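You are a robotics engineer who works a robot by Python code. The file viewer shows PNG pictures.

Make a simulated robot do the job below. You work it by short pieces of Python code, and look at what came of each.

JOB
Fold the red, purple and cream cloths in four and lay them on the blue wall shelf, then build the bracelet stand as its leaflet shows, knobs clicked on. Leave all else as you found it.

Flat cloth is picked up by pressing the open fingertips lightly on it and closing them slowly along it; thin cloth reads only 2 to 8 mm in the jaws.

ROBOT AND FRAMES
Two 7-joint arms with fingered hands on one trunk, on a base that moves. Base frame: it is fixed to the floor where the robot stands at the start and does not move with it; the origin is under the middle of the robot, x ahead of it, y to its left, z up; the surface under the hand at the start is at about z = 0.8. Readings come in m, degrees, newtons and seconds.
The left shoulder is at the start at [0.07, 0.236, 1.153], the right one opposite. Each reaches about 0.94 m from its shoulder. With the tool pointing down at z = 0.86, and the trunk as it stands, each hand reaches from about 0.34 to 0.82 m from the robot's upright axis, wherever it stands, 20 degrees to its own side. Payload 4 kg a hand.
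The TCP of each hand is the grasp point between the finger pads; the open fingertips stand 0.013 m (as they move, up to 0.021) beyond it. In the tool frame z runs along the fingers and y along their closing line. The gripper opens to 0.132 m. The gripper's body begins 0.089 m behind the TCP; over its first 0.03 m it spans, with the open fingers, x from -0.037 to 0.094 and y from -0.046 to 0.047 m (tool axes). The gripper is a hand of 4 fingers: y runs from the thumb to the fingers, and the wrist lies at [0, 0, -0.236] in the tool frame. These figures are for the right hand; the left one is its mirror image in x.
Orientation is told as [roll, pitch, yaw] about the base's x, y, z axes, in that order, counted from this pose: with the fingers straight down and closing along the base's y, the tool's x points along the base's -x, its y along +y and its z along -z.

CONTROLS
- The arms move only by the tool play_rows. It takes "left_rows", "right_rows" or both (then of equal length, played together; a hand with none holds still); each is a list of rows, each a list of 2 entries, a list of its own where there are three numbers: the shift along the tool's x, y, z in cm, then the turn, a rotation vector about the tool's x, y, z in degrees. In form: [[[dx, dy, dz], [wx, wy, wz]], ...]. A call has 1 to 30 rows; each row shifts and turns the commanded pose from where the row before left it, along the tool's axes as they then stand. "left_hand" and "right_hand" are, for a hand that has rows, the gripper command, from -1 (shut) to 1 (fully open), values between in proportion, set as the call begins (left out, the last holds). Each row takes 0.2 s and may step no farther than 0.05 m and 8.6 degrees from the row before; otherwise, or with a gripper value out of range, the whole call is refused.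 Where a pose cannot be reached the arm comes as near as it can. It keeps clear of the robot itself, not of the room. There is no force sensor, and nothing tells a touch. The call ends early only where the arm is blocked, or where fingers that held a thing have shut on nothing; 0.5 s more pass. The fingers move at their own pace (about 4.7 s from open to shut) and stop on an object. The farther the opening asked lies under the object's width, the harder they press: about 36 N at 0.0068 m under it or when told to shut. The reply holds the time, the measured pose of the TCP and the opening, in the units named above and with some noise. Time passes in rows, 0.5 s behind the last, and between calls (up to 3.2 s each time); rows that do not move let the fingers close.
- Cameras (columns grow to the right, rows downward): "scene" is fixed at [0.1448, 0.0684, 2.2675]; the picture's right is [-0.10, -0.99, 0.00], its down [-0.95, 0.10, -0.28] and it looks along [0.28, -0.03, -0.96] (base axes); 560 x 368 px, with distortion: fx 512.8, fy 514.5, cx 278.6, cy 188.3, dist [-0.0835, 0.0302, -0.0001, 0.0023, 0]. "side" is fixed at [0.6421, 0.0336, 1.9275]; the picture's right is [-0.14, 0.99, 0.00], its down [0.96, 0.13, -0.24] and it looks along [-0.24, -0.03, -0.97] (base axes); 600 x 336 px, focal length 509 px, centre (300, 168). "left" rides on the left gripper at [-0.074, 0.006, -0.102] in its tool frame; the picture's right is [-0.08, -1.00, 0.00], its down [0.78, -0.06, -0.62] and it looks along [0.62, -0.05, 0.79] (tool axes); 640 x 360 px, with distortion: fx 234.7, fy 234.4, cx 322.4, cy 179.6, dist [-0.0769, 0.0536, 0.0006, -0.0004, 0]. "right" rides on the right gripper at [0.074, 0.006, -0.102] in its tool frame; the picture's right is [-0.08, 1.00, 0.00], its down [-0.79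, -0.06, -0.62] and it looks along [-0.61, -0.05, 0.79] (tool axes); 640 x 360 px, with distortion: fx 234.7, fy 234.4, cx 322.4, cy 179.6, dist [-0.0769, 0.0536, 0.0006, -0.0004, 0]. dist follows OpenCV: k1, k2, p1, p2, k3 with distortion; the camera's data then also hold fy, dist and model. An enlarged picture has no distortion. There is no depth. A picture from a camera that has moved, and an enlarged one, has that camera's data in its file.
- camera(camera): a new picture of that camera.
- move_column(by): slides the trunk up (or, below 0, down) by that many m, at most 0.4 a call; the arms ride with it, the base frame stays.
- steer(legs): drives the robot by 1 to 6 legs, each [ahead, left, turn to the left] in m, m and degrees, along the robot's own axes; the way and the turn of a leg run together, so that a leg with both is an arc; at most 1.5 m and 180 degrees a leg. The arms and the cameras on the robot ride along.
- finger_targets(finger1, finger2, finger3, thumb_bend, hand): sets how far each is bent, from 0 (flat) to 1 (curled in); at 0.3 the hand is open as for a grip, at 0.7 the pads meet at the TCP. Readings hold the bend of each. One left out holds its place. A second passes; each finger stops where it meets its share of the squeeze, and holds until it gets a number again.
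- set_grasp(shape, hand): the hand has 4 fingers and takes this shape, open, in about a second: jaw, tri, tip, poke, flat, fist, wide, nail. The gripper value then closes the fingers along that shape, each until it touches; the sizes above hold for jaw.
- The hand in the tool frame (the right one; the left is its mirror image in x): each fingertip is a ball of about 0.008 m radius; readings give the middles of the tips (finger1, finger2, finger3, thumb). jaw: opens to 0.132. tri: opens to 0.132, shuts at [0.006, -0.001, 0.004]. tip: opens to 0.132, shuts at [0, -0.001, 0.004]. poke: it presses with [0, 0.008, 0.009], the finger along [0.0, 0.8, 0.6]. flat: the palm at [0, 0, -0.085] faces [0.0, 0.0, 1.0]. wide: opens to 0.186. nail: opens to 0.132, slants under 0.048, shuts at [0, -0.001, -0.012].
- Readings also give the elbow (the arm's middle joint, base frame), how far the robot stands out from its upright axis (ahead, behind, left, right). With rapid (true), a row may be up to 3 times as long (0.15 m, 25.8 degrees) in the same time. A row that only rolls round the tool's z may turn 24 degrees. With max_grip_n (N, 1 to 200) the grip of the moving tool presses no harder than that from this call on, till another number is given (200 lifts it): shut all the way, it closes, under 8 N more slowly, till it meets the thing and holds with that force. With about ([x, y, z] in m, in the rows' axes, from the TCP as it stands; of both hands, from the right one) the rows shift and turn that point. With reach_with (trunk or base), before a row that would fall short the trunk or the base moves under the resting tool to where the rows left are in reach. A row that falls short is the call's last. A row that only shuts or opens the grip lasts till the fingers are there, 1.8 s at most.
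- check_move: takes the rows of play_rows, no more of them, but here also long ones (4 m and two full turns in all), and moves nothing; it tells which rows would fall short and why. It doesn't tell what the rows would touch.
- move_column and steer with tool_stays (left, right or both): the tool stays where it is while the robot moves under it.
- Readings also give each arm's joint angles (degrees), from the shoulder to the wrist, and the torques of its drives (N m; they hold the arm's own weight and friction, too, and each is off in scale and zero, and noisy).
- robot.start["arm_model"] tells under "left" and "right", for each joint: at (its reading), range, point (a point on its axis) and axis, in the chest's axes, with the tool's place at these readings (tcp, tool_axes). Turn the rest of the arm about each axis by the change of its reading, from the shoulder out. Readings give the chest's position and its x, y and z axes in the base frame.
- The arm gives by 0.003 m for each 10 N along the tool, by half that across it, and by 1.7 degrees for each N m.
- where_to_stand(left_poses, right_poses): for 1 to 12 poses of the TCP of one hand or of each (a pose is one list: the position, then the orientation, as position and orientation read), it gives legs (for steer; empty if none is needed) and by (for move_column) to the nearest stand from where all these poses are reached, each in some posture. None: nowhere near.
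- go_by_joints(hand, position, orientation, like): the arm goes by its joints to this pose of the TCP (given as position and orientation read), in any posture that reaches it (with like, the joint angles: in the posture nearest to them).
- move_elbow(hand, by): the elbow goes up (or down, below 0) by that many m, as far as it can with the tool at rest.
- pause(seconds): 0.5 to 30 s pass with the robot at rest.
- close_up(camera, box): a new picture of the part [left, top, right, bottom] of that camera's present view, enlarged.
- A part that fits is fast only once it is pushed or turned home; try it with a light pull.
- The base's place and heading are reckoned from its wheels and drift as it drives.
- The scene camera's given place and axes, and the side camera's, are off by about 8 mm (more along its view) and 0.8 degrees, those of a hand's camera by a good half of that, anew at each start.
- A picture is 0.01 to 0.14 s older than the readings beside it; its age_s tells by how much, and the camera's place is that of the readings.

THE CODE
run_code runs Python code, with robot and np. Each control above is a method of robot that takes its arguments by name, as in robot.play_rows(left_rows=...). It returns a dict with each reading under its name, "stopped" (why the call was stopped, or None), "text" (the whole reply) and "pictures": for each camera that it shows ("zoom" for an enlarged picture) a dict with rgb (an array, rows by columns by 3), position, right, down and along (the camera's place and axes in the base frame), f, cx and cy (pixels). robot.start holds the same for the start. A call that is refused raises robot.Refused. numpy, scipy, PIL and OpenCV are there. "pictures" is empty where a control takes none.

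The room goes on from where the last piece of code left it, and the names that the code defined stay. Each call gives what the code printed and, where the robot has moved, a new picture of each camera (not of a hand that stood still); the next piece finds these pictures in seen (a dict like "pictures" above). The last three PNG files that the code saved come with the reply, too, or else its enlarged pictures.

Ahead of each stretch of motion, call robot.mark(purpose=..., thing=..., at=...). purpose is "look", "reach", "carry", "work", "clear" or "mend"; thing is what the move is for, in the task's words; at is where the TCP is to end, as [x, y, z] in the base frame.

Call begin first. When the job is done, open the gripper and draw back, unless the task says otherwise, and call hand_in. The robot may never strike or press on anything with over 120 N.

Request:
begin()

```text
The code runs in /workdir/runs/start0.
time_s: 0.0
left_position: [0.4759, 0.0925, 1.0145]
left_orientation: [-0.1, 0.1, 0.0]
left_gripper_width: 0.132
left_shape: jaw
left_bend: [0.3, 0.3, 0.3, 0.3]
left_fingertips: [[-0.0231, 0.074, 0.0049], [0.001, 0.0735, 0.0058], [0.0226, 0.0738, 0.0047], [-0.0003, -0.0769, 0.0038]]
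left_joint angles: [133.3, 22.8, -114.3, 109.0, -71.3, 35.3, -96.5]
left_joint torques: [19.21, 0.3, 6.36, -4.57, 0.28, 0.24, 0.28]
left_elbow: [0.32, 0.3439, 1.3711]
right_position: [0.4861, -0.2829, 0.9659]
right_orientation: [0.0, -0.3, 0.0]
right_gripper_width: 0.132
right_shape: jaw
right_bend: [0.3, 0.3, 0.3, 0.3]
right_fingertips: [[0.0229, 0.0737, 0.0051], [0.0, 0.0743, 0.0046], [-0.0225, 0.0742, 0.0058], [0.0003, -0.0748, 0.0042]]
right_joint angles: [136.7, 45.9, -130.1, 113.6, -74.1, 26.2, 60.3]
right_joint torques: [13.69, -6.28, 6.01, -1.87, 0.04, 0.06, 0.12]
right_elbow: [0.2622, -0.468, 1.3279]
trunk travel left (down, up): [-0.633, 0.307]
robot x, y, heading: [0.001, -0.002, 0.0]
stands out: [0.58, 0.29, 0.42, 0.55]
chest position: [0.0039, -0.0008, 1.1532]
chest axes: [[1.0, 0.0, -0.0034], [0.0, 1.0, 0.0007], [0.0034, -0.0007, 1.0]]
at 0 s; pictures: scene, right, left, side
```

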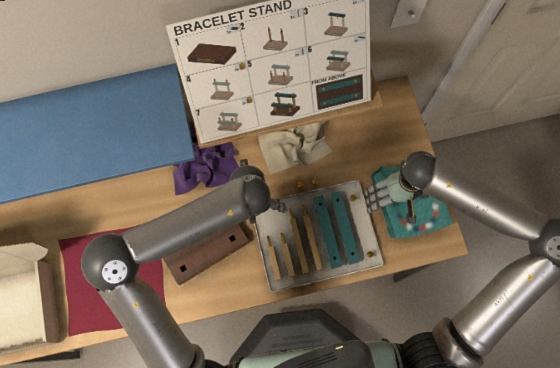

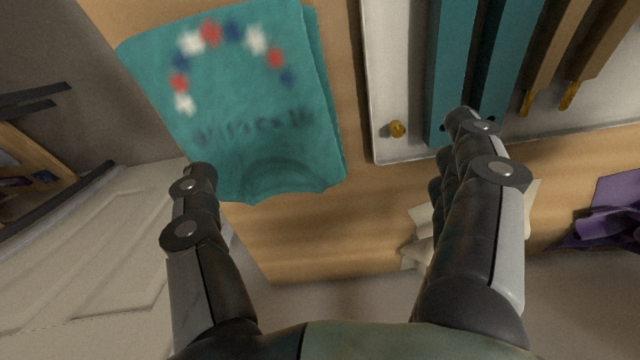

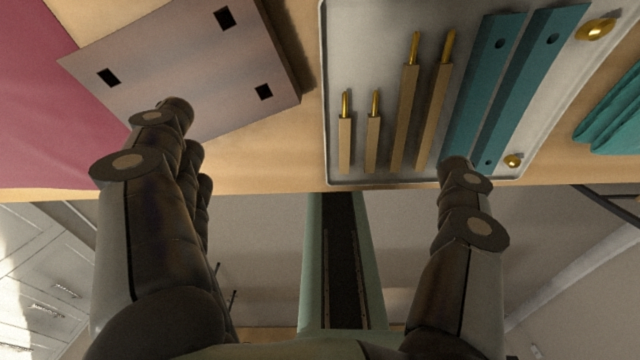

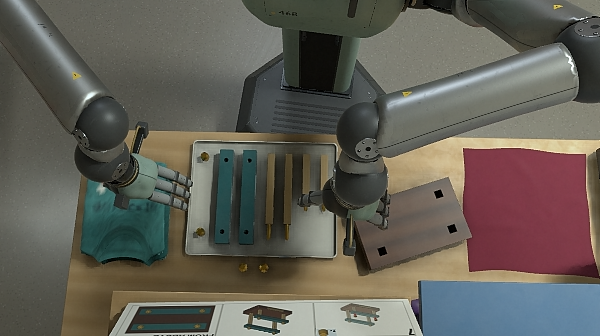

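```python
from PIL import Image
print(robot.start.keys())
print(robot.start['arm_model'])
for k,v in robot.start['pictures'].items():
    print(k,{a:b for a,b in v.items() if a!='rgb'})
def save(p,n):
    Image.fromarray(p['rgb']).save(n)
r=robot.close_up(camera='scene',box=[160,0,380,145]);print(r['text'])
p=r['pictures']['zoom'];print(p['rgb'].shape)
save(p,'a.png')
r=robot.close_up(camera='scene',box=[160,100,460,300]);save(r['pictures']['zoom'],'b.png')
r=robot.close_up(camera='scene',box=[0,50,260,368]);save(r['pictures']['zoom'],'c.png')
```

```text
dict_keys(['stopped', 'text', 'time_s', 'left_position', 'left_orientation', 'left_gripper_width', 'left_shape', 'left_bend', 'left_fingertips', 'left_joint angles', 'left_joint torques', 'left_elbow', 'right_position', 'right_orientation', 'right_gripper_width', 'right_shape', 'right_bend', 'right_fingertips', 'right_joint angles', 'right_joint torques', 'right_elbow', 'trunk travel left (down, up)', 'robot x, y, heading', 'stands out', 'chest position', 'chest axes', 'pictures', 'arm_model'])
{'left': {'at': [133.29, 22.79, -114.26, 108.98, -71.31, 35.34, -96.47], 'range': [[-66.0, 170.0], [-23.0, 147.0], [-147.0, 147.0], [2.0, 144.0], [-84.0, 84.0], [-115.0, 115.0], [-172.0, 172.0]], 'point': [[0.0661, 0.163, 0.0004], [0.0661, 0.2363, 0.0003], [0.1358, 0.2767, 0.0664], [0.3154, 0.3446, 0.2189], [0.4226, 0.0895, 0.1649], [0.468, 0.0944, 0.1011], [0.4682, 0.0943, 0.0461]], 'axis': [[0.0, -1.0, 0.0007], [-0.6881, 0.0005, 0.7256], [-0.669, -0.3877, -0.6341], [0.5119, 0.3783, -0.7713], [-0.8079, -0.0932, -0.5819], [-0.1125, 0.9936, -0.0029], [-0.0045, 0.0024, 1.0]], 'slides': [False, False, False, False, False, False, False], 'tcp': [0.469, 0.0939, -0.1353], 'tool_axes': [[-1.0, 0.0001, -0.0045], [0.0001, 1.0, -0.0024],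 [0.0045, -0.0024, -1.0]]}, 'right': {'at': [136.69, 45.87, -130.1, 113.61, -74.1, 26.16, 60.32], 'range': [[-66.0, 170.0], [-23.0, 147.0], [-147.0, 147.0], [2.0, 144.0], [-84.0, 84.0], [-115.0, 115.0], [-172.0, 172.0]], 'point': [[0.0661, -0.1615, 0.0006], [0.0661, -0.2347, 0.0007], [0.1157, -0.3095, 0.0537], [0.2579, -0.4672, 0.1761], [0.4459, -0.264, 0.1229], [0.4768, -0.2812, 0.0529], [0.4774, -0.2813, -0.0021]], 'axis': [[0.0, -1.0, 0.0007], [0.73, -0.0005, -0.6835], [0.4759, -0.7175, 0.5087], [-0.2423, 0.4491, 0.86], [0.7746, -0.4442, 0.4502], [0.4954, 0.8686, 0.0046], [0.0114, -0.0012, -0.9999]], 'slides': [False, False, False, False, False, False, False], 'tcp': [0.4795, -0.2815, -0.1835], 'tool_axes': [[-0.9999, 0.0003, -0.0114], [0.0004, 1.0, -0.0012], [0.0114, -0.0012, -0.9999]]}}
scene {'position': array([0.1448, 0.0684, 2.2675]), 'right': array([-0.1002, -0.995 ,  0.    ]), 'down': array([-0.9546,  0.0962, -0.282 ]), 'along': array([ 0.2806, -0.0283, -0.9594]), 'f': 512.8, 'cx': 278.6, 'cy': 188.3, 'fy': 514.5, 'dist': array([-0.0835,  0.0302, -0.0001,  0.0023,  0.    ]), 'model': 'radial', 'age_s': 0.043}
right {'position': array([ 0.4114, -0.2771,  1.0671]), 'right': array([0.0768, 0.9971, 0.0015]), 'down': array([ 0.7828, -0.0612,  0.6193]), 'along': array([ 0.6175, -0.0465, -0.7852]), 'f': 234.7, 'cx': 322.4, 'cy': 179.6, 'fy': 234.4, 'dist': array([-0.0769,  0.0536,  0.0006, -0.0004,  0.    ]), 'model': 'radial', 'age_s': 0.024}
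left {'position': array([0.55  , 0.0985, 1.1168]), 'right': array([ 7.830e-02, -9.969e-01, -2.000e-04]), 'down': array([-0.7827, -0.0616,  0.6193]), 'along': array([-0.6174, -0.0483, -0.7851]), 'f': 234.7, 'cx': 322.4, 'cy': 179.6, 'fy': 234.4, 'dist': array([-0.0769,  0.0536,  0.0006, -0.0004,  0.    ]), 'model': 'radial', 'age_s': 0.053}
side {'position': array([0.6421, 0.0336, 1.9275]), 'right': array([-0.1378,  0.9905,  0.    ]), 'down': array([ 0.9604,  0.1336, -0.2444]), 'along': array([-0.2421, -0.0337, -0.9697]), 'f': 509.0, 'cx': 300.0, 'cy': 168.0, 'age_s': 0.046}
2.50 times; it has an f, cx and cy of its own
(369, 560, 3)
at 0 s; pictures: a.png, b.png, c.png
```

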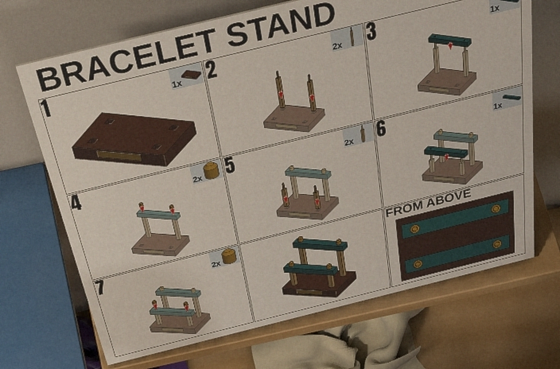

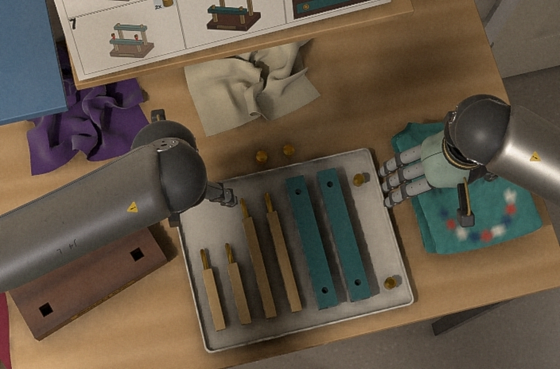

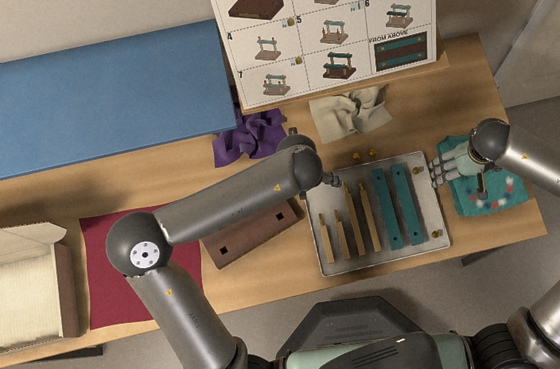

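```python
r=robot.close_up(camera='scene',box=[168,20,258,85]);save(r['pictures']['zoom'],'a.png')
r=robot.close_up(camera='scene',box=[240,0,380,85]);save(r['pictures']['zoom'],'b.png')
r=robot.close_up(camera='scene',box=[260,60,380,130]);save(r['pictures']['zoom'],'c.png')
```

```text
at 0 s; pictures: a.png, b.png, c.png
```

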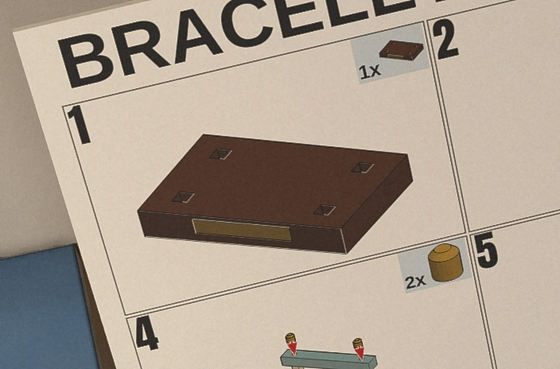

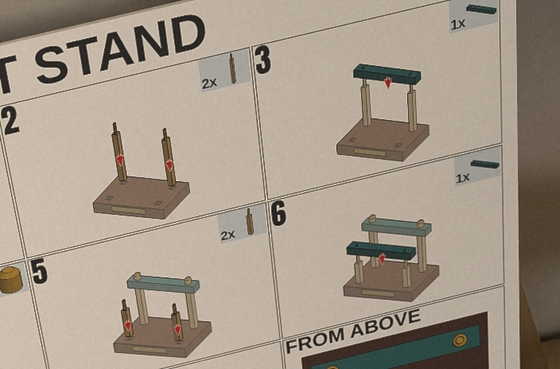

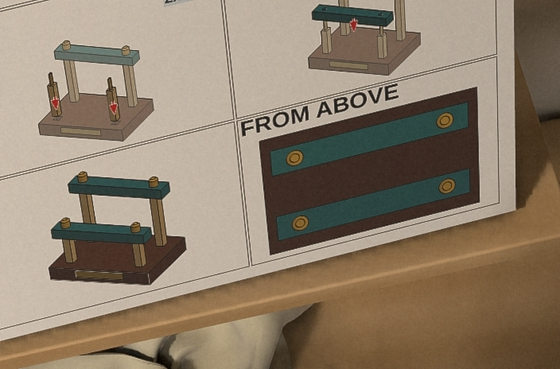

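```python
r=robot.close_up(camera='side',box=[170,130,350,290]);save(r['pictures']['zoom'],'a.png')
r=robot.close_up(camera='side',box=[340,130,600,336]);save(r['pictures']['zoom'],'b.png')
r=robot.close_up(camera='scene',box=[180,55,310,145]);save(r['pictures']['zoom'],'c.png')
```

```text
at 0 s; pictures: a.png, b.png, c.png
```

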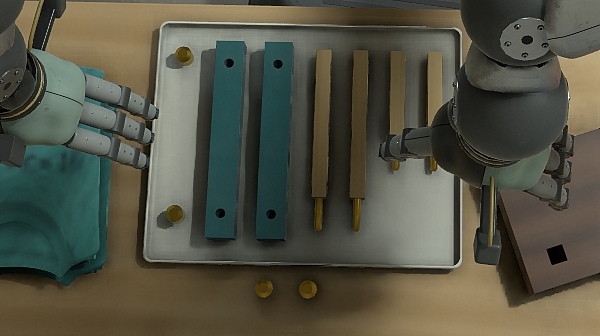

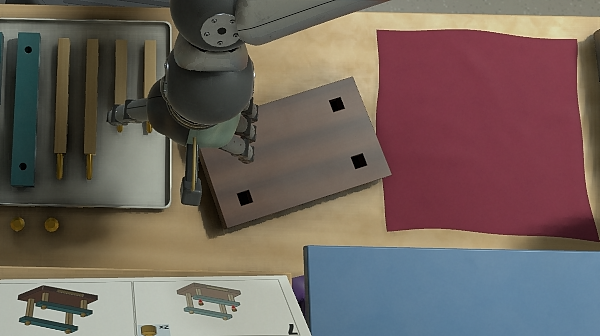

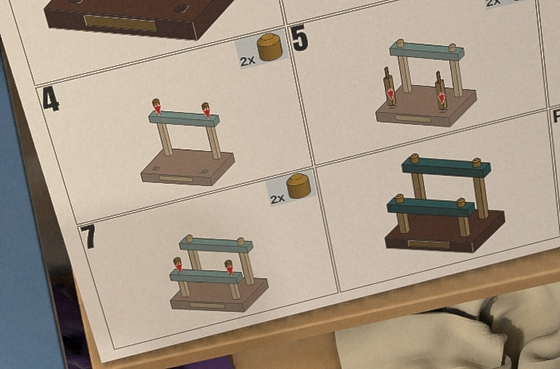

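```python
import cv2, json
from scipy.spatial.transform import Rotation as Rot
np.set_printoptions(precision=4,suppress=True,linewidth=160)
def Kd(p):
    K=np.array([[p['f'],0,p['cx']],[0,p.get('fy',p['f']),p['cy']],[0,0,1.]])
    d=np.array(p.get('dist',np.zeros(5)),float) if p.get('dist',None) is not None else np.zeros(5)
    return K,d
def Rc(p):
    R=np.array([p['right'],p['down'],p['along']],float).T
    u,s,vt=np.linalg.svd(R);return u@vt
def ray(p,uv):
    K,d=Kd(p)
    n=cv2.undistortPointsIter(np.array(uv,float).reshape(1,1,2),K,d,None,None,(3,50,1e-9)).ravel()
    v=Rc(p)@np.array([n[0],n[1],1.]);return np.array(p['position'],float),v/np.linalg.norm(v)
def onz(p,uv,z):
    o,v=ray(p,uv);return o+v*(z-o[2])/v[2]
def proj(p,X):
    K,d=Kd(p);X=np.atleast_2d(np.array(X,float))
    Xc=(X-np.array(p['position']))@Rc(p)
    return cv2.projectPoints(Xc,np.zeros(3),np.zeros(3),K,d)[0].reshape(-1,2).squeeze()
def tri(*obs):
    A=np.zeros((3,3));b=np.zeros(3);rs=[]
    for p,uv in obs:
        o,v=ray(p,uv);M=np.eye(3)-np.outer(v,v);A+=M;b+=M@o;rs.append((o,M))
    X=np.linalg.solve(A,b)
    return X,[round(float(np.linalg.norm(M@(X-o))),4) for o,M in rs]
def zoom(cam,box,n=None):
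    p=robot.close_up(camera=cam,box=[int(b) for b in box])['pictures']['zoom']
    if n: save(p,n)
    return p
S0=robot.start['pictures']
def big(p,n,s=2,box=None):
    im=Image.fromarray(p['rgb'])
    if box: im=im.crop(box)
    im.resize((int(im.width*s),int(im.height*s)),Image.LANCZOS).save(n)
big(S0['scene'],'a.png',2.5);big(S0['side'],'b.png',2.5);big(S0['left'],'c.png',2)
```

```text
at 0 s; pictures: a.png, b.png, c.png
```

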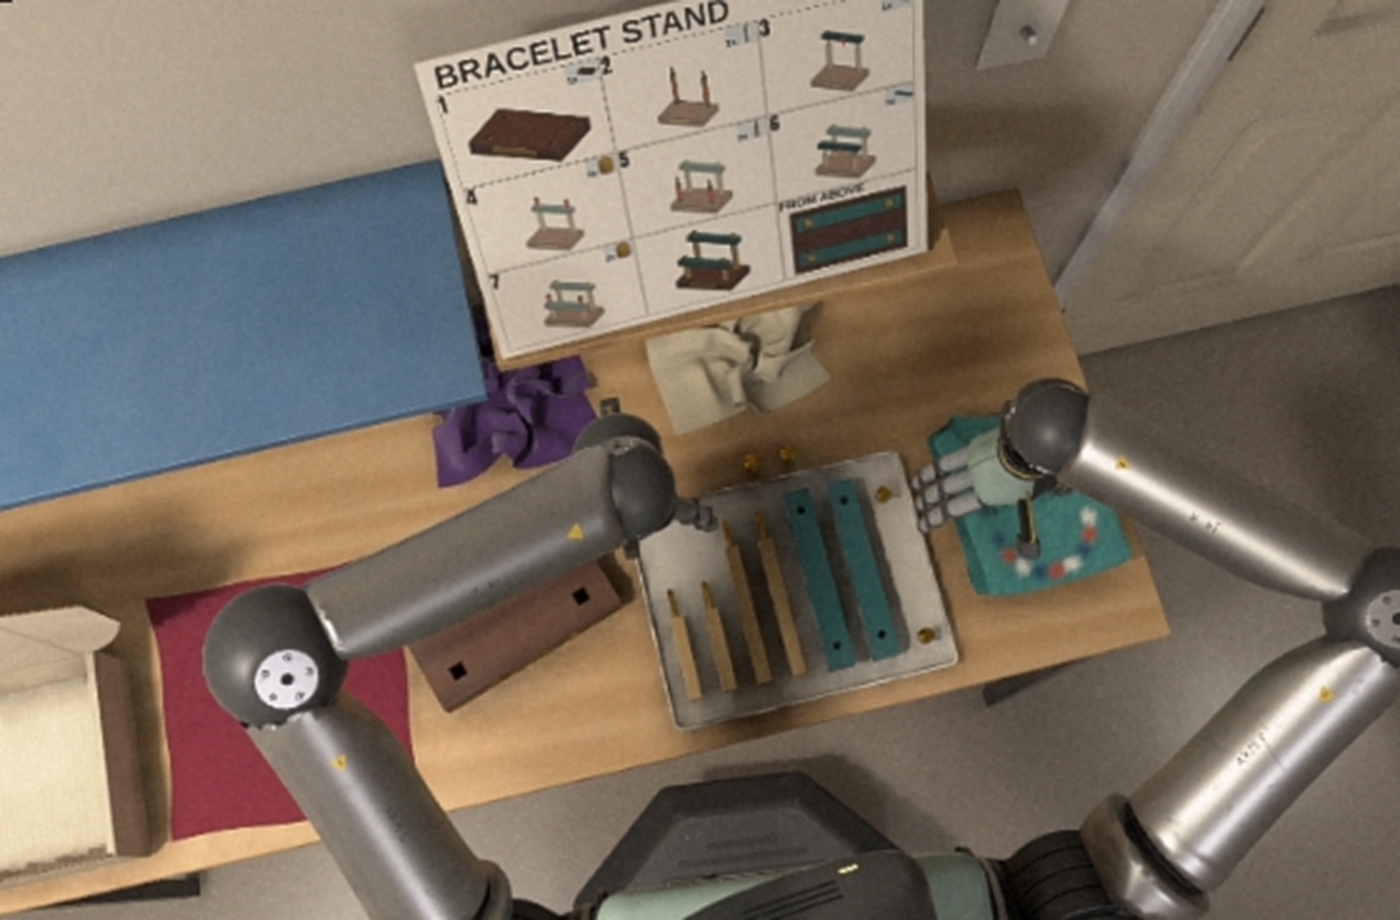

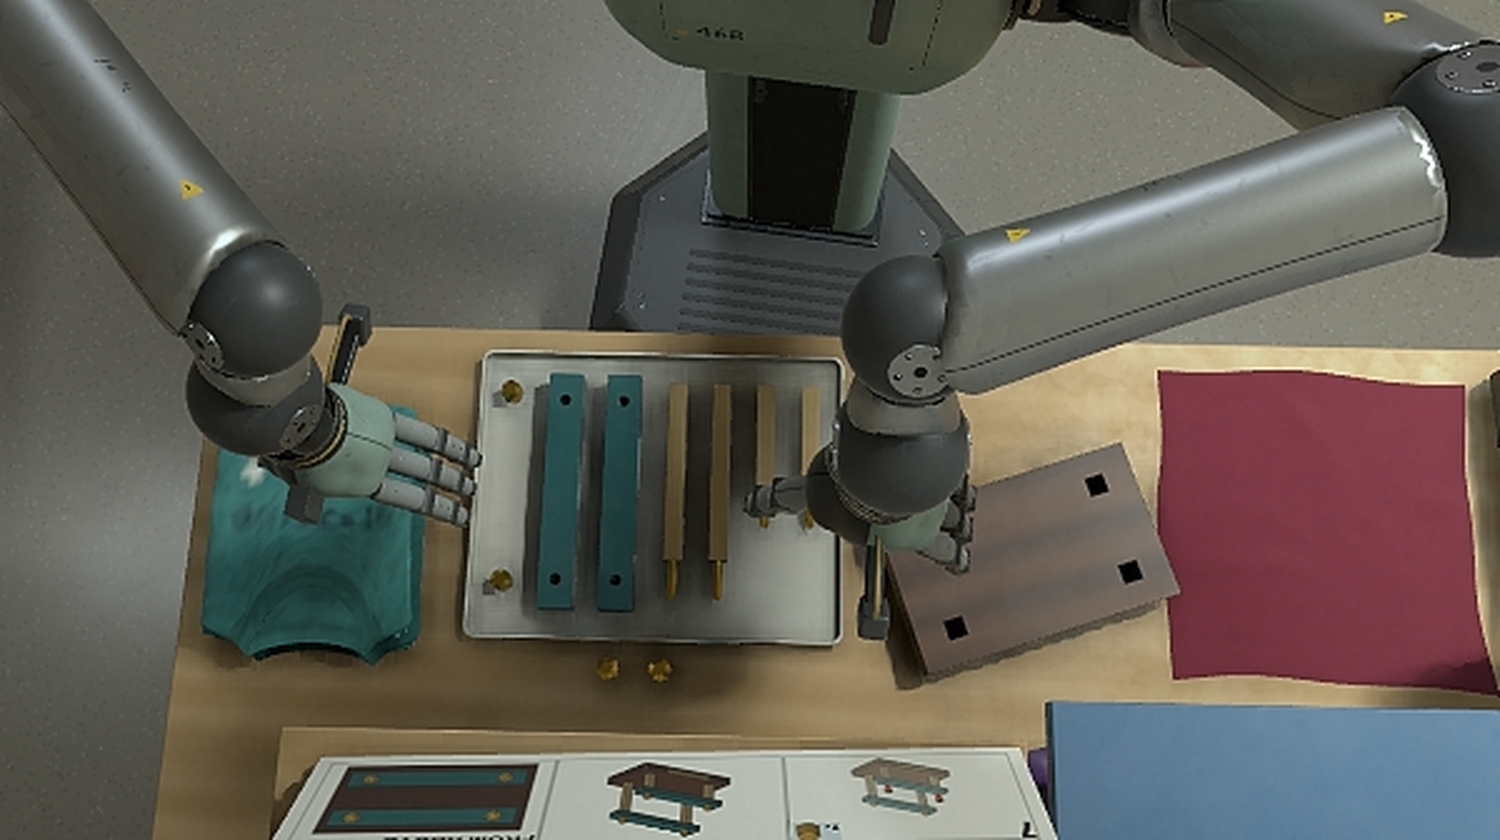

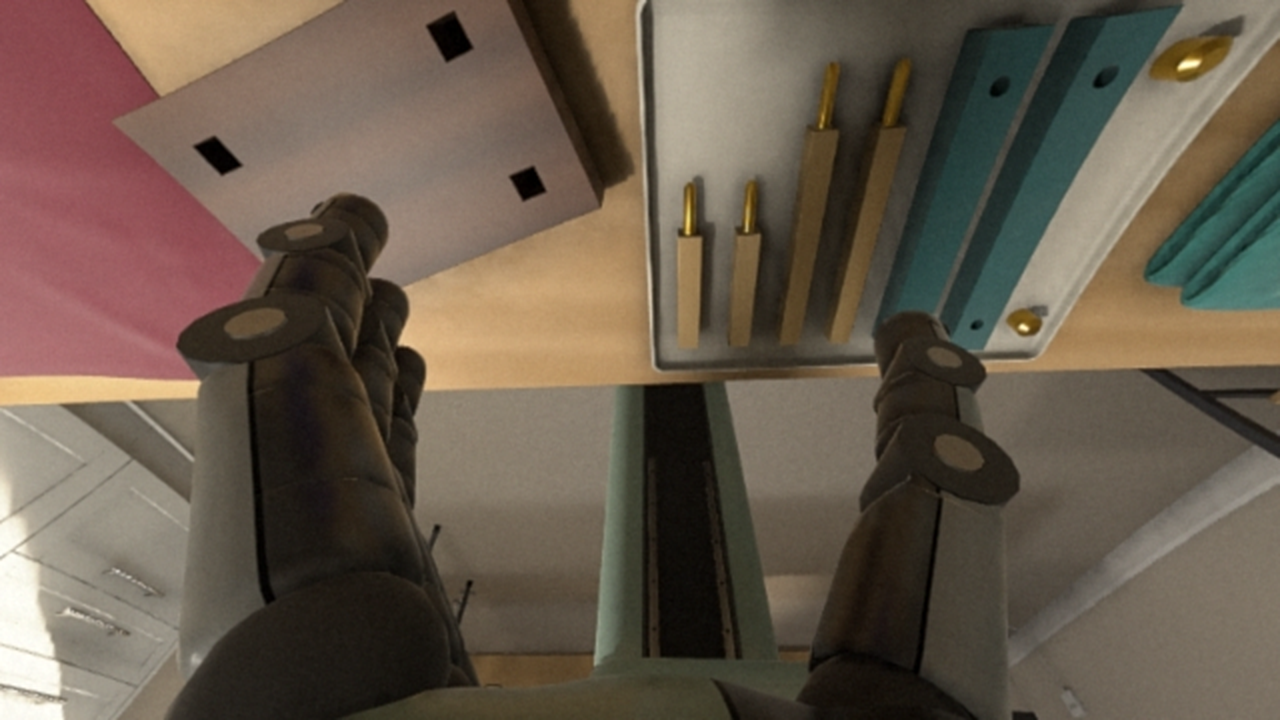

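```python
def un(uv,s): return (np.array(uv,float)+.5)/s-.5
obs={
'kA':{'scene':(926,635),'side':(512,391),'left':(1024,321)},
'kB':{'scene':(883,493),'side':(501,579),'left':(1190,60),'right':(397,128)},
'kC':{'scene':(787,453),'side':(608,669)},
'kD':{'scene':(751,462),'side':(659,669)},
'b1n':{'scene':(881,634),'side':(565,400),'left':(977,325)},
'b1f':{'scene':(844,499),'side':(555,579),'left':(1104,77),'right':(443,127)},
'b2n':{'scene':(837,646),'side':(624,401)},
'b2f':{'scene':(801,510),'side':(615,580),'left':(999,87),'right':(494,119)},
'hNR':{'scene':(581,596),'left':(527,183)},
'hNL':{'scene':(458,671),'side':(1097,484)},
'hFL':{'side':(1130,572),'left':(218,155)},
'hFR':{'side':(957,627),'left':(449,37)},
'shelf':{'scene':(486,398),'side':(1051,704)},
'redNL':{'scene':(171,838),'side':(1465,386)},
'redFL':{'scene':(146,598),'side':(1498,692)},
'leafL':{'scene':(503,357),'side':(1022,748)},
'leafR':{'scene':(930,250),'side':(320,758)},
'ledgeR':{'scene':(956,262),'side':(283,729)},
'tipL1':{'scene':(759,513),'side':(672,599),'left':(906,59),'right':(524,116)},
'tipL2':{'scene':(726,521),'side':(717,600),'left':(834,62),'right':(562,109)},
'tipS2':{'scene':(671,590),'side':(810,529),'left':(690,182)},
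'tipS1':{'scene':(705,582),'side':(765,528),'left':(752,181)},
'baseFL':{'side':(1180,594),'left':(113,123)},
}
sc={'scene':2.5,'side':2.5,'left':2,'right':1}
for k,o in obs.items():
    print(k,*tri(*[(S0[c],un(u,sc[c])) for c,u in o.items()]))
from scipy.optimize import least_squares
def adj(p,x):
    q=dict(p);R=Rot.from_rotvec(x[3:6]).as_matrix()@Rc(p)
    q['position']=np.array(p['position'])+x[:3];q['right'],q['down'],q['along']=R.T;return q
cams=['scene','side','left','right'];keys=list(obs)
X0=np.array([tri(*[(S0[c],un(u,sc[c])) for c,u in obs[k].items()])[0] for k in keys])
def res(x):
    r=[];C={c:adj(S0[c],x[6*i:6*i+6]) for i,c in enumerate(cams)}
    X=x[24:].reshape(-1,3)
    for k,P in zip(keys,X):
        for c,u in obs[k].items(): r+=list((proj(C[c],P)-un(u,sc[c]))/(0.6 if c in('scene','side') else 1.2))
    for i,c in enumerate(cams):
        s=(.008,.8) if i<2 else (.004,.45)
        r+=list(x[6*i:6*i+3]/s[0])+list(x[6*i+3:6*i+6]/np.radians(s[1]))
    return np.array(r)
sol=least_squares(res,np.r_[np.zeros(24),X0.ravel()],loss='soft_l1')
print(sol.cost)
CX={c:sol.x[6*i:6*i+6] for i,c in enumerate(cams)}
for c in cams: print(c,CX[c][:3],np.degrees(CX[c][3:]))
for k,P in zip(keys,sol.x[24:].reshape(-1,3)): print(k,P)
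```

```text
kA [ 0.3606 -0.2258  0.797 ] [0.0105, 0.0023, 0.0082]
kB [ 0.5348 -0.1973  0.8113] [0.0137, 0.0051, 0.0056, 0.0057]
kC [ 0.597  -0.0949  0.7654] [0.0071, 0.0071]
kD [ 0.5907 -0.0499  0.7621] [0.0071, 0.0071]
b1n [ 0.3649 -0.1723  0.8139] [0.0113, 0.0038, 0.0079]
b1f [ 0.5293 -0.1488  0.8248] [0.0144, 0.0045, 0.0051, 0.0066]
b2n [ 0.3534 -0.121   0.7814] [0.0049, 0.0049]
b2f [ 0.5223 -0.0964  0.8261] [0.0154, 0.0053, 0.0056, 0.0068]
hNR [0.4406 0.1745 0.785 ] [0.0013, 0.0013]
hNL [0.3689 0.3239 0.768 ] [0.0039, 0.0039]
hFL [0.459  0.3367 0.8373] [0.0014, 0.0014]
hFR [0.5272 0.1924 0.8466] [0.0015, 0.0015]
shelf [0.5917 0.2308 1.0666] [0.0041, 0.0041]
redNL [0.2101 0.6853 0.7228] [0.0027, 0.0027]
redFL [0.5029 0.7205 0.7163] [0.0033, 0.0033]
leafL [0.623  0.2086 1.0928] [0.0038, 0.0038]
leafR [ 0.6876 -0.2232  1.1145] [0.0052, 0.0052]
ledgeR [ 0.6734 -0.2486  1.1134] [0.0066, 0.0066]
tipL1 [ 0.5298 -0.0482  0.8072] [0.0163, 0.0037, 0.0065, 0.0075]
tipL2 [ 0.5251 -0.0089  0.8048] [0.0169, 0.0039, 0.0063, 0.0085]
tipS2 [0.4438 0.0628 0.7641] [0.0074, 0.0027, 0.0059]
tipS1 [0.4497 0.0209 0.7733] [0.0089, 0.0028, 0.0076]
baseFL [0.4705 0.3798 0.8377] [0.0001, 0.0001]
8.03263725656345
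scene [ 0.0022  0.0007 -0.005 ] [-0.2274 -0.7355 -0.5409]
side [ 0.0021 -0.0035  0.0044] [ 0.3776 -0.0605  0.2312]
left [-0.0001  0.0018  0.0009] [-0.0496  0.0168 -0.0272]
right [-0.0009 -0.001  -0.0008] [-0.1419  0.0754  0.1753]
kA [ 0.3691 -0.2228  0.8077]
kB [ 0.5397 -0.199   0.8111]
kC [ 0.6027 -0.0931  0.8109]
kD [ 0.5964 -0.0494  0.8102]
b1n [ 0.3739 -0.1697  0.8251]
b1f [ 0.534  -0.1503  0.8247]
b2n [ 0.3664 -0.1181  0.8207]
b2f [ 0.5272 -0.0976  0.8269]
hNR [0.4538 0.1651 0.8277]
hNL [0.3832 0.3096 0.8277]
hFL [0.4585 0.3422 0.8339]
hFR [0.527  0.1985 0.8341]
shelf [0.5954 0.2205 1.109 ]
redNL [0.234  0.6499 0.7961]
redFL [0.5112 0.679  0.7986]
leafL [0.6254 0.1992 1.1339]
leafR [ 0.6915 -0.2212  1.1351]
ledgeR [ 0.6782 -0.2476  1.1318]
tipL1 [ 0.535  -0.0494  0.8082]
tipL2 [ 0.5303 -0.01    0.8061]
tipS2 [0.4549 0.0631 0.8037]
tipS1 [0.4598 0.023  0.8057]
baseFL [0.4696 0.3864 0.8328]
at 0 s; pictures: none, as the robot has not moved
```

```python
from PIL import ImageDraw
def fix(p,c): # corrected camera for fixed cameras
    return adj(p,CX[c])
def ortho(p,z,xr,yr,res=0.001,grid=0.05,n=None,pts=None):
    xs=np.arange(xr[1],xr[0],-res);ys=np.arange(yr[1],yr[0],-res)
    Xg,Yg=np.meshgrid(xs,ys,indexing='ij')
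    P=np.stack([Xg.ravel(),Yg.ravel(),np.full(Xg.size,z)],1)
    K,d=Kd(p);Xc=(P-np.array(p['position']))@Rc(p)
    x=Xc[:,0]/Xc[:,2];y=Xc[:,1]/Xc[:,2];r2=x*x+y*y
    k=1+d[0]*r2+d[1]*r2*r2+d[4]*r2**3
    xd=x*k+2*d[2]*x*y+d[3]*(r2+2*x*x);yd=y*k+d[2]*(r2+2*y*y)+2*d[3]*x*y
    u=K[0,0]*xd+K[0,2];v=K[1,1]*yd+K[1,2]
    bad=(Xc[:,2]<=0.01)|(r2>4);u[bad]=-10;v[bad]=-10
    im=cv2.remap(p['rgb'],u.reshape(Xg.shape).astype('f4'),v.reshape(Xg.shape).astype('f4'),cv2.INTER_CUBIC)
    raw=im.copy()
    if n:
        I=Image.fromarray(im).convert('RGBA');O=Image.new('RGBA',I.size,(0,0,0,0));D=ImageDraw.Draw(O)
        if grid:
            for gx in np.arange(np.ceil(xr[0]/grid-1e-6)*grid,xr[1],grid):
                r=(xr[1]-gx)/res;D.line([(0,r),(I.width,r)],fill=(255,255,255,70));D.text((2,r-11),'%.3g'%round(gx,4),fill=(255,255,0,255))
            for gy in np.arange(np.ceil(yr[0]/grid-1e-6)*grid,yr[1],grid):
                c=(yr[1]-gy)/res;D.line([(c,0),(c,I.height)],fill=(255,255,255,70));D.text((c+2,2),'%.3g'%round(gy,4),fill=(255,255,0,255))
        if pts is not None:
            for q in pts:
                c=(yr[1]-q[1])/res;r=(xr[1]-q[0])/res;D.line([(c-5,r),(c+5,r)],fill=(0,255,0,255));D.line([(c,r-5),(c,r+5)],fill=(0,255,0,255))
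        Image.alpha_composite(I,O).convert('RGB').save(n)
    return raw
_=ortho(fix(S0['scene'],'scene'),0.80,(0.1,1.05),(-0.6,1.0),0.0011,0.1,'a.png')
_=ortho(fix(S0['side'],'side'),0.80,(0.1,0.8),(-0.6,0.8),0.001,0.1,'b.png')
_=ortho(fix(S0['scene'],'scene'),1.11,(0.3,1.0),(-0.4,0.9),0.001,0.1,'c.png')
```

```text
at 0 s; pictures: a.png, b.png, c.png
```

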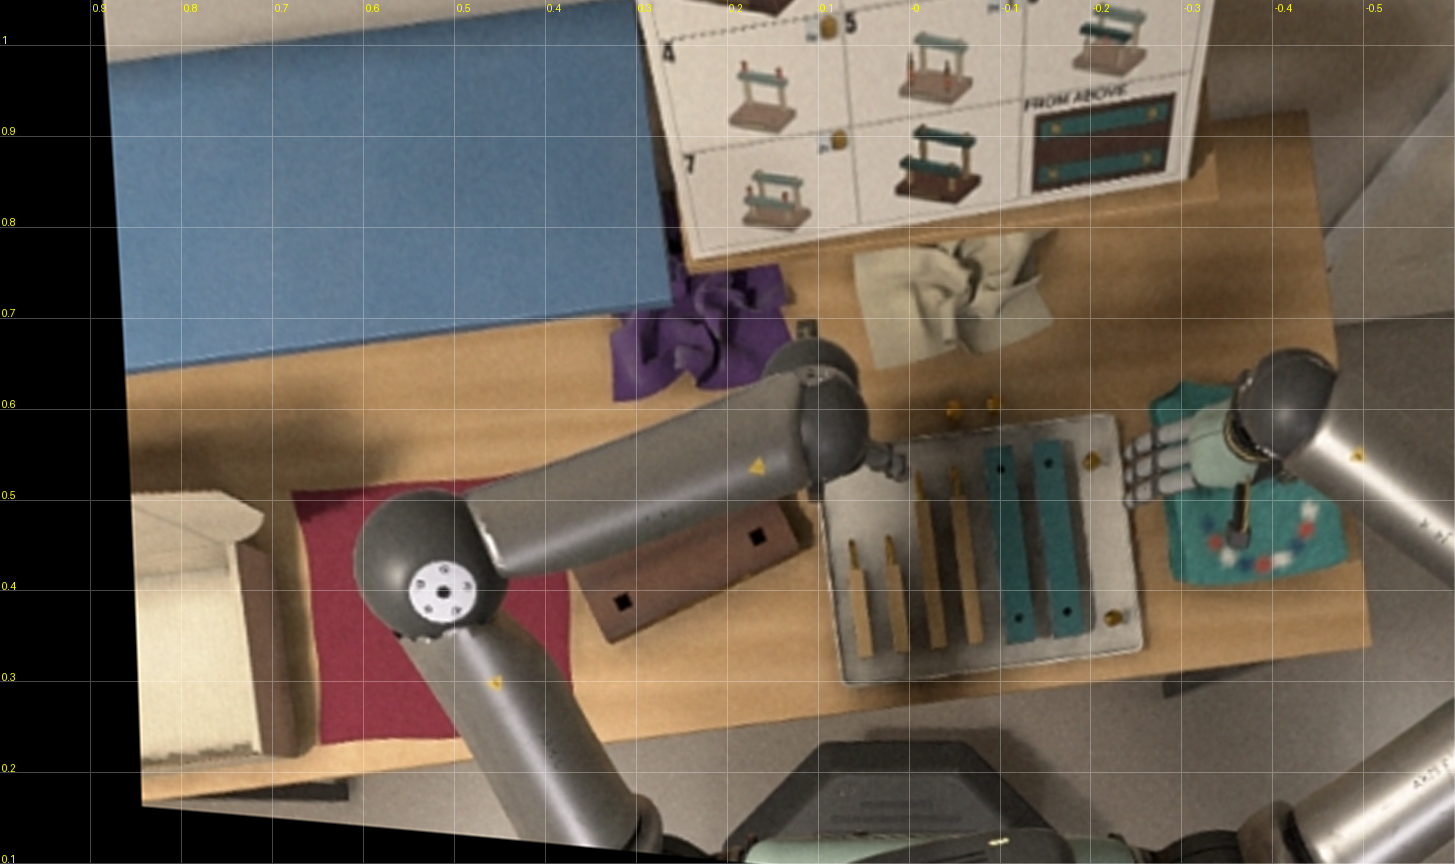

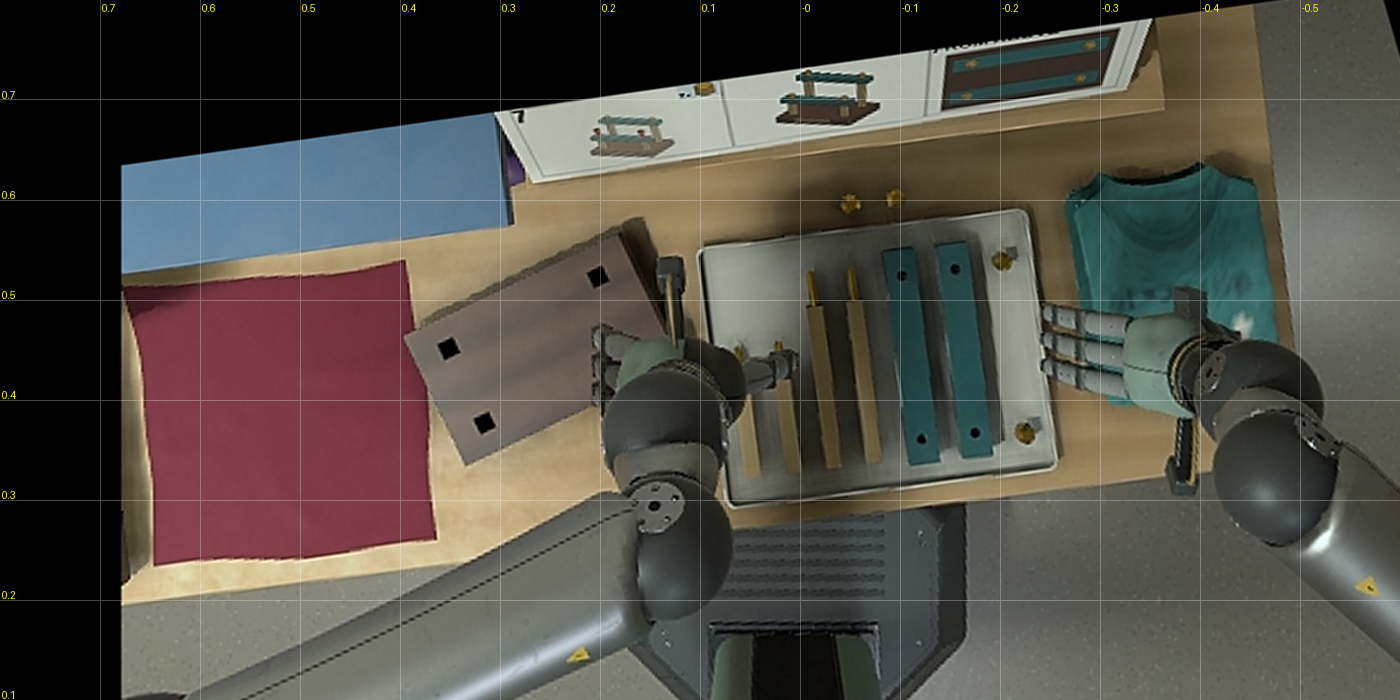

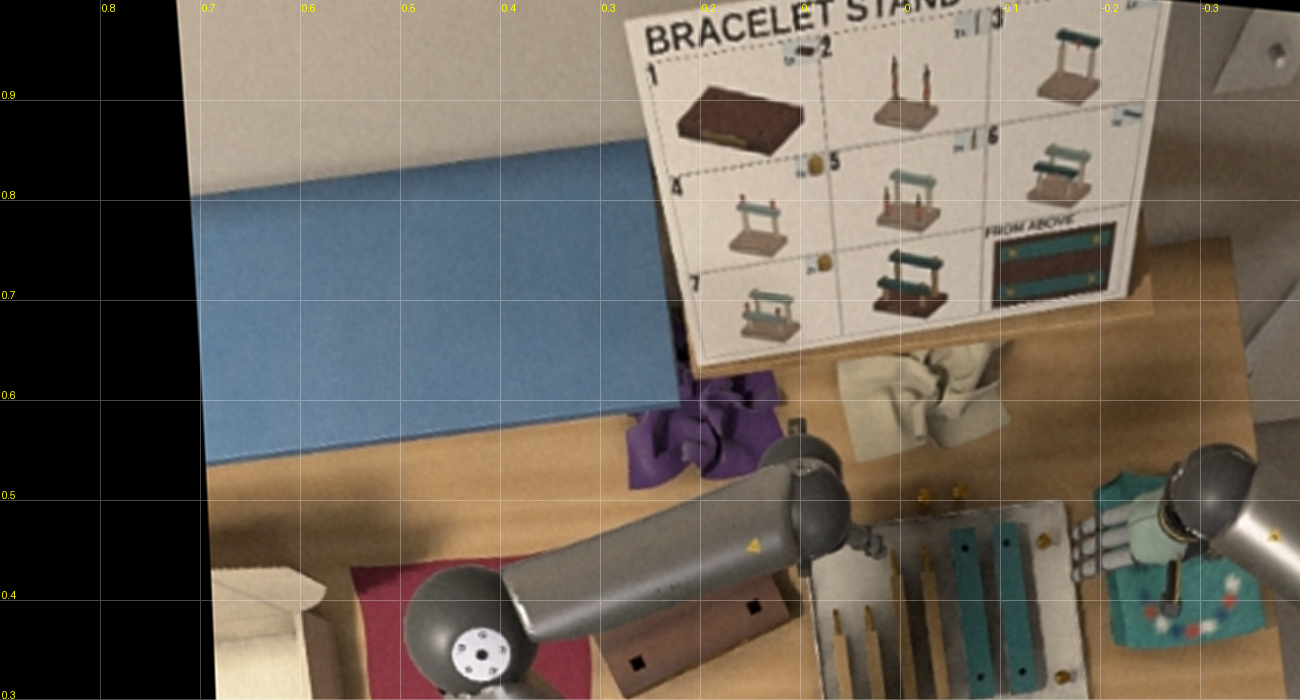

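```python
R0=np.diag([-1.,1,-1])
def o2R(o): return Rot.from_euler('xyz',o,degrees=True).as_matrix()@R0
def R2o(R): return Rot.from_matrix(R@R0.T).as_euler('xyz',degrees=True)
def rv(v): return Rot.from_rotvec(np.radians(np.array(v,float))).as_matrix()
TH=7.0
RT=rv([0,0,TH])
def T(u,v,z): return RT@np.array([u,v,z],float)
def iT(p): return RT.T@np.array(p,float)
def TR(yaw=90,fwd=0,side=0):
    # table frame: yaw about the vertical, then fingers tilted away from the robot (fwd) and to the left (side)
    return RT@rv([side,0,0])@rv([0,-fwd,0])@rv([0,0,yaw])@R0
ST={'r':robot.start}
CMD={}
LOG=[]
def pose(h,r=None):
    r=r or ST['r'];return np.array(r[h+'_position'],float),o2R(r[h+'_orientation'])
def sync(*hs):
    for h in hs or ('left','right'): CMD[h]=pose(h)
sync()
def upd(r):
    ST['r']=r;LOG.append({k:v for k,v in r.items() if k not in('pictures','text')})
    if r.get('stopped'): print('STOPPED:',r['stopped'])
    return r
def show(*hs):
    r=ST['r']
    for h in hs or ('left','right'):
        p,R=pose(h);e=p-CMD[h][0];er=np.degrees(Rot.from_matrix(R@CMD[h][1].T).as_rotvec())
        print(h,'t=%.1f'%r['time_s'],'uvz',iT(p),'err mm',np.round(iT(e)*1e3,1),'deg',np.round(er,1),'w',r[h+'_gripper_width'],'q',r[h+'_joint angles'],'elb',iT(r[h+'_elbow']))
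def rows_from(start,poses):
    p,R=start;rows=[]
    for q,Q in poses:
        rows.append([list(map(float,R.T@(q-p)*100)),list(map(float,np.degrees(Rot.from_matrix(R.T@Q).as_rotvec())))]);p,R=q,Q
    return rows
from scipy.spatial.transform import Slerp
def dense(start,wps,blend=0.03):
    W=[start]+[(np.array(p,float),R) for p,R in wps]
    P=[];Q=[]
    for (a,A),(b,B) in zip(W[:-1],W[1:]):
        ang=Rot.from_matrix(A.T@B).magnitude();L=max(np.linalg.norm(b-a),ang*0.33,1e-6);n=max(1,int(L/0.001))
        s=np.arange(n)/n;P.append(a+(b-a)*s[:,None]);Q.append(Slerp([0,1],Rot.from_matrix([A,B]))(s).as_quat())
    P=np.vstack(P+[W[-1][0][None]]);Q=np.vstack(Q+[Rot.from_matrix(W[-1][1]).as_quat()[None]])
    for i in range(1,len(Q)):
        if Q[i]@Q[i-1]<0:Q[i]*=-1
    k=min(int(blend/0.001),len(P)-1)
    if k>1 and len(wps)>1:
        def sm(A):
            E=np.vstack([2*A[0]-A[k:0:-1],A,2*A[-1]-A[-2:-k-2:-1]]);w=np.hanning(2*k+1);w/=w.sum()
            return np.stack([np.convolve(E[:,j],w,'valid') for j in range(A.shape[1])],1)
        P=sm(P);Q=sm(Q)
    Q/=np.linalg.norm(Q,axis=1)[:,None]
    dq=(Rot.from_quat(Q[:-1]).inv()*Rot.from_quat(Q[1:])).magnitude()
    s=np.r_[0,np.cumsum(np.maximum(np.linalg.norm(np.diff(P,axis=0),axis=1),dq*0.335)+1e-9)]
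    return P,Q,s
def ease(n):
    w=np.ones(n)
    if n>=4: w[0]=w[-1]=0.45
    if n>=7: w[0]=w[-1]=0.35;w[1]=w[-2]=0.75
    return np.cumsum(w)/w.sum()
def plan(L=None,Rr=None,step=0.04,n=None,blend=0.03):
    D={h:dense(CMD[h],w,blend) for h,w in(('left',L),('right',Rr)) if w}
    if n is None:
        n=1
        while max(d[2][-1] for d in D.values())*np.diff(np.r_[0,ease(n)]).max()>step: n+=1
    out={}
    for h,(P,Q,s) in D.items():
        t=ease(n)*s[-1]
        Pi=np.stack([np.interp(t,s,P[:,j]) for j in range(3)],1);Qi=np.stack([np.interp(t,s,Q[:,j]) for j in range(4)],1)
        out[h]=[(p,Rot.from_quat(q).as_matrix()) for p,q in zip(Pi,Qi)]
    return out
def g(w): return float(np.clip(2*w/0.132-1,-1,1))
def play(out,lw=None,rw=None,quiet=False,**kw):
    n=len(next(iter(out.values())))
    for i in range(0,n,30):
        a=dict(kw)
        for h,ps in out.items():
            a[h+'_rows']=rows_from(CMD[h],ps[i:i+30])
            w=lw if h=='left' else rw
            if w is not None and i==0: a[h+'_hand']=g(w)
        r=upd(robot.play_rows(**a))
        for h,ps in out.items(): CMD[h]=ps[i:i+30][-1]
        if r.get('stopped'):
            print(r['text'][:600]);show(*out);sync(*out);return r
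    if not quiet: show(*out)
    return r
def go(L=None,Rr=None,lw=None,rw=None,step=0.04,n=None,blend=0.03,quiet=False,**kw):
    return play(plan(L,Rr,step,n,blend),lw,rw,quiet,**kw)
def check(out):
    a={h+'_rows':rows_from(CMD[h],ps[:30]) for h,ps in out.items()}
    t=robot.check_move(**a)['text'];print(t);return t
def mark(purpose,thing,at): robot.mark(purpose=purpose,thing=thing,at=[round(float(x),4) for x in at])
AM=robot.start['arm_model']
def fk(h,q,chest=None):
    m=AM[h];R=np.eye(3);t=np.zeros(3);pts=[];axs=[]
    for a0,pt,ax,qi in zip(m['at'],m['point'],m['axis'],q):
        pt=np.array(pt);ax=np.array(ax)/np.linalg.norm(ax)
        pts.append(R@pt+t);axs.append(R@ax)
        Ri=rv(ax*(qi-a0));t=t+R@(pt-Ri@pt);R=R@Ri
    p=R@np.array(m['tcp'])+t;Rt=R@np.array(m['tool_axes']).T
    if chest is None: chest=(np.array(ST['r']['chest position']),np.array(ST['r']['chest axes']).T)
    c,C=chest
    return c+C@p,C@Rt,np.array([c+C@x for x in pts]),np.array([C@a for a in axs])
for h in('left','right'):
    p,R,pts,axs=fk(h,robot.start[h+'_joint angles']);print(p,R2o(R),pts)
for k,P in zip(keys,sol.x[24:].reshape(-1,3)): print(k,iT(P))
zoom('side',[440,130,600,300],'a.png');zoom('scene',[0,220,170,368],'b.png');zoom('scene',[160,105,350,205],'c.png')
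```

```text
[0.4726 0.0935 1.0162] [-0.0708 -0.0907 -0.0242] [[0.07   0.1622 1.1535]
 [0.07   0.2355 1.1534]
 [0.1399 0.2759 1.2193]
 [0.32   0.3437 1.3713]
 [0.4271 0.0887 1.3166]
 [0.4723 0.0937 1.2526]
 [0.4723 0.0937 1.1976]]
[ 0.4827 -0.2822  0.968 ] [ 0.0153 -0.4381 -0.0294] [[ 0.07   -0.1623  1.1535]
 [ 0.07   -0.2355  1.1535]
 [ 0.1197 -0.3104  1.2063]
 [ 0.2623 -0.4683  1.328 ]
 [ 0.4502 -0.2651  1.2745]
 [ 0.4809 -0.2822  1.2044]
 [ 0.4813 -0.2823  1.1494]]
kA [ 0.3392 -0.2662  0.8077]
kB [ 0.5114 -0.2633  0.8111]
kC [ 0.5869 -0.1658  0.8109]
kD [ 0.5859 -0.1217  0.8102]
b1n [ 0.3505 -0.214   0.8251]
b1f [ 0.5117 -0.2143  0.8247]
b2n [ 0.3493 -0.1619  0.8207]
b2f [ 0.5114 -0.1611  0.8269]
hNR [0.4706 0.1086 0.8277]
hNL [0.4181 0.2606 0.8277]
hFL [0.4968 0.2838 0.8339]
hFR [0.5473 0.1328 0.8341]
shelf [0.6178 0.1463 1.109 ]
redNL [0.3115 0.6165 0.7961]
redFL [0.5901 0.6116 0.7986]
leafL [0.6451 0.1215 1.1339]
leafR [ 0.6594 -0.3039  1.1351]
ledgeR [ 0.6429 -0.3284  1.1318]
tipL1 [ 0.525  -0.1142  0.8082]
tipL2 [ 0.5251 -0.0745  0.8061]
tipS2 [0.4592 0.0072 0.8037]
tipS1 [ 0.4592 -0.0332  0.8057]
baseFL [0.5132 0.3263 0.8328]
at 0 s; pictures: a.png, b.png, c.png
```

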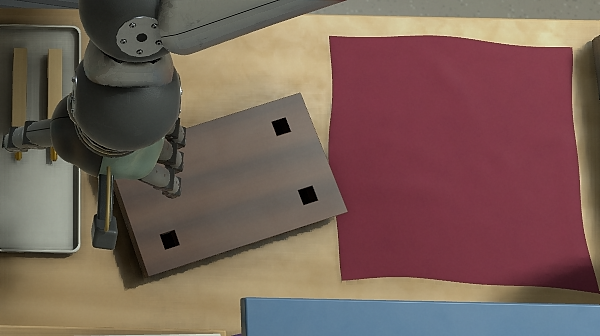

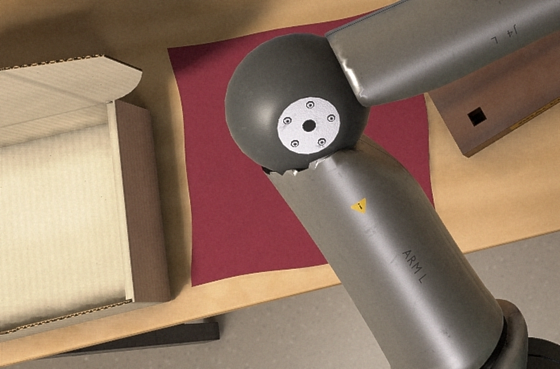

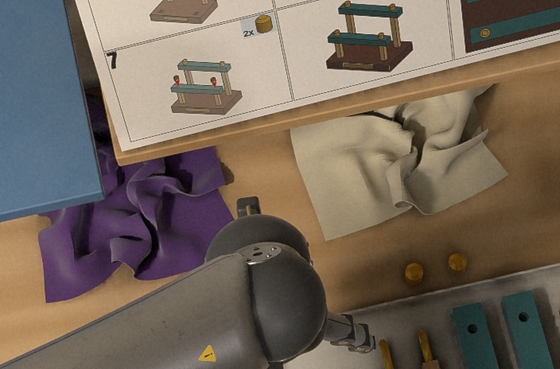

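```python
z=zoom('scene',[0,230,100,368]);big(z,'a.png',2.2);print(z['rgb'].shape,{a:b for a,b in z.items() if a!='rgb'})
z2=zoom('side',[540,120,600,290]);big(z2,'b.png',2.2);print(z2['rgb'].shape,{a:b for a,b in z2.items() if a!='rgb'})
```

```text
(369, 560, 3) {'position': array([0.1448, 0.0684, 2.2675]), 'right': array([-0.1002, -0.995 ,  0.    ]), 'down': array([-0.9546,  0.0962, -0.282 ]), 'along': array([ 0.2806, -0.0283, -0.9594]), 'f': 1319.5, 'cx': 758.4, 'cy': -108.3, 'age_s': 0.043}
(336, 600, 3) {'position': array([0.6421, 0.0336, 1.9275]), 'right': array([-0.1378,  0.9905,  0.    ]), 'down': array([ 0.9604,  0.1336, -0.2444]), 'along': array([-0.2421, -0.0337, -0.9697]), 'f': 1006.1, 'cx': 7.1, 'cy': 94.9, 'age_s': 0.046}
at 0 s; pictures: a.png, b.png
```

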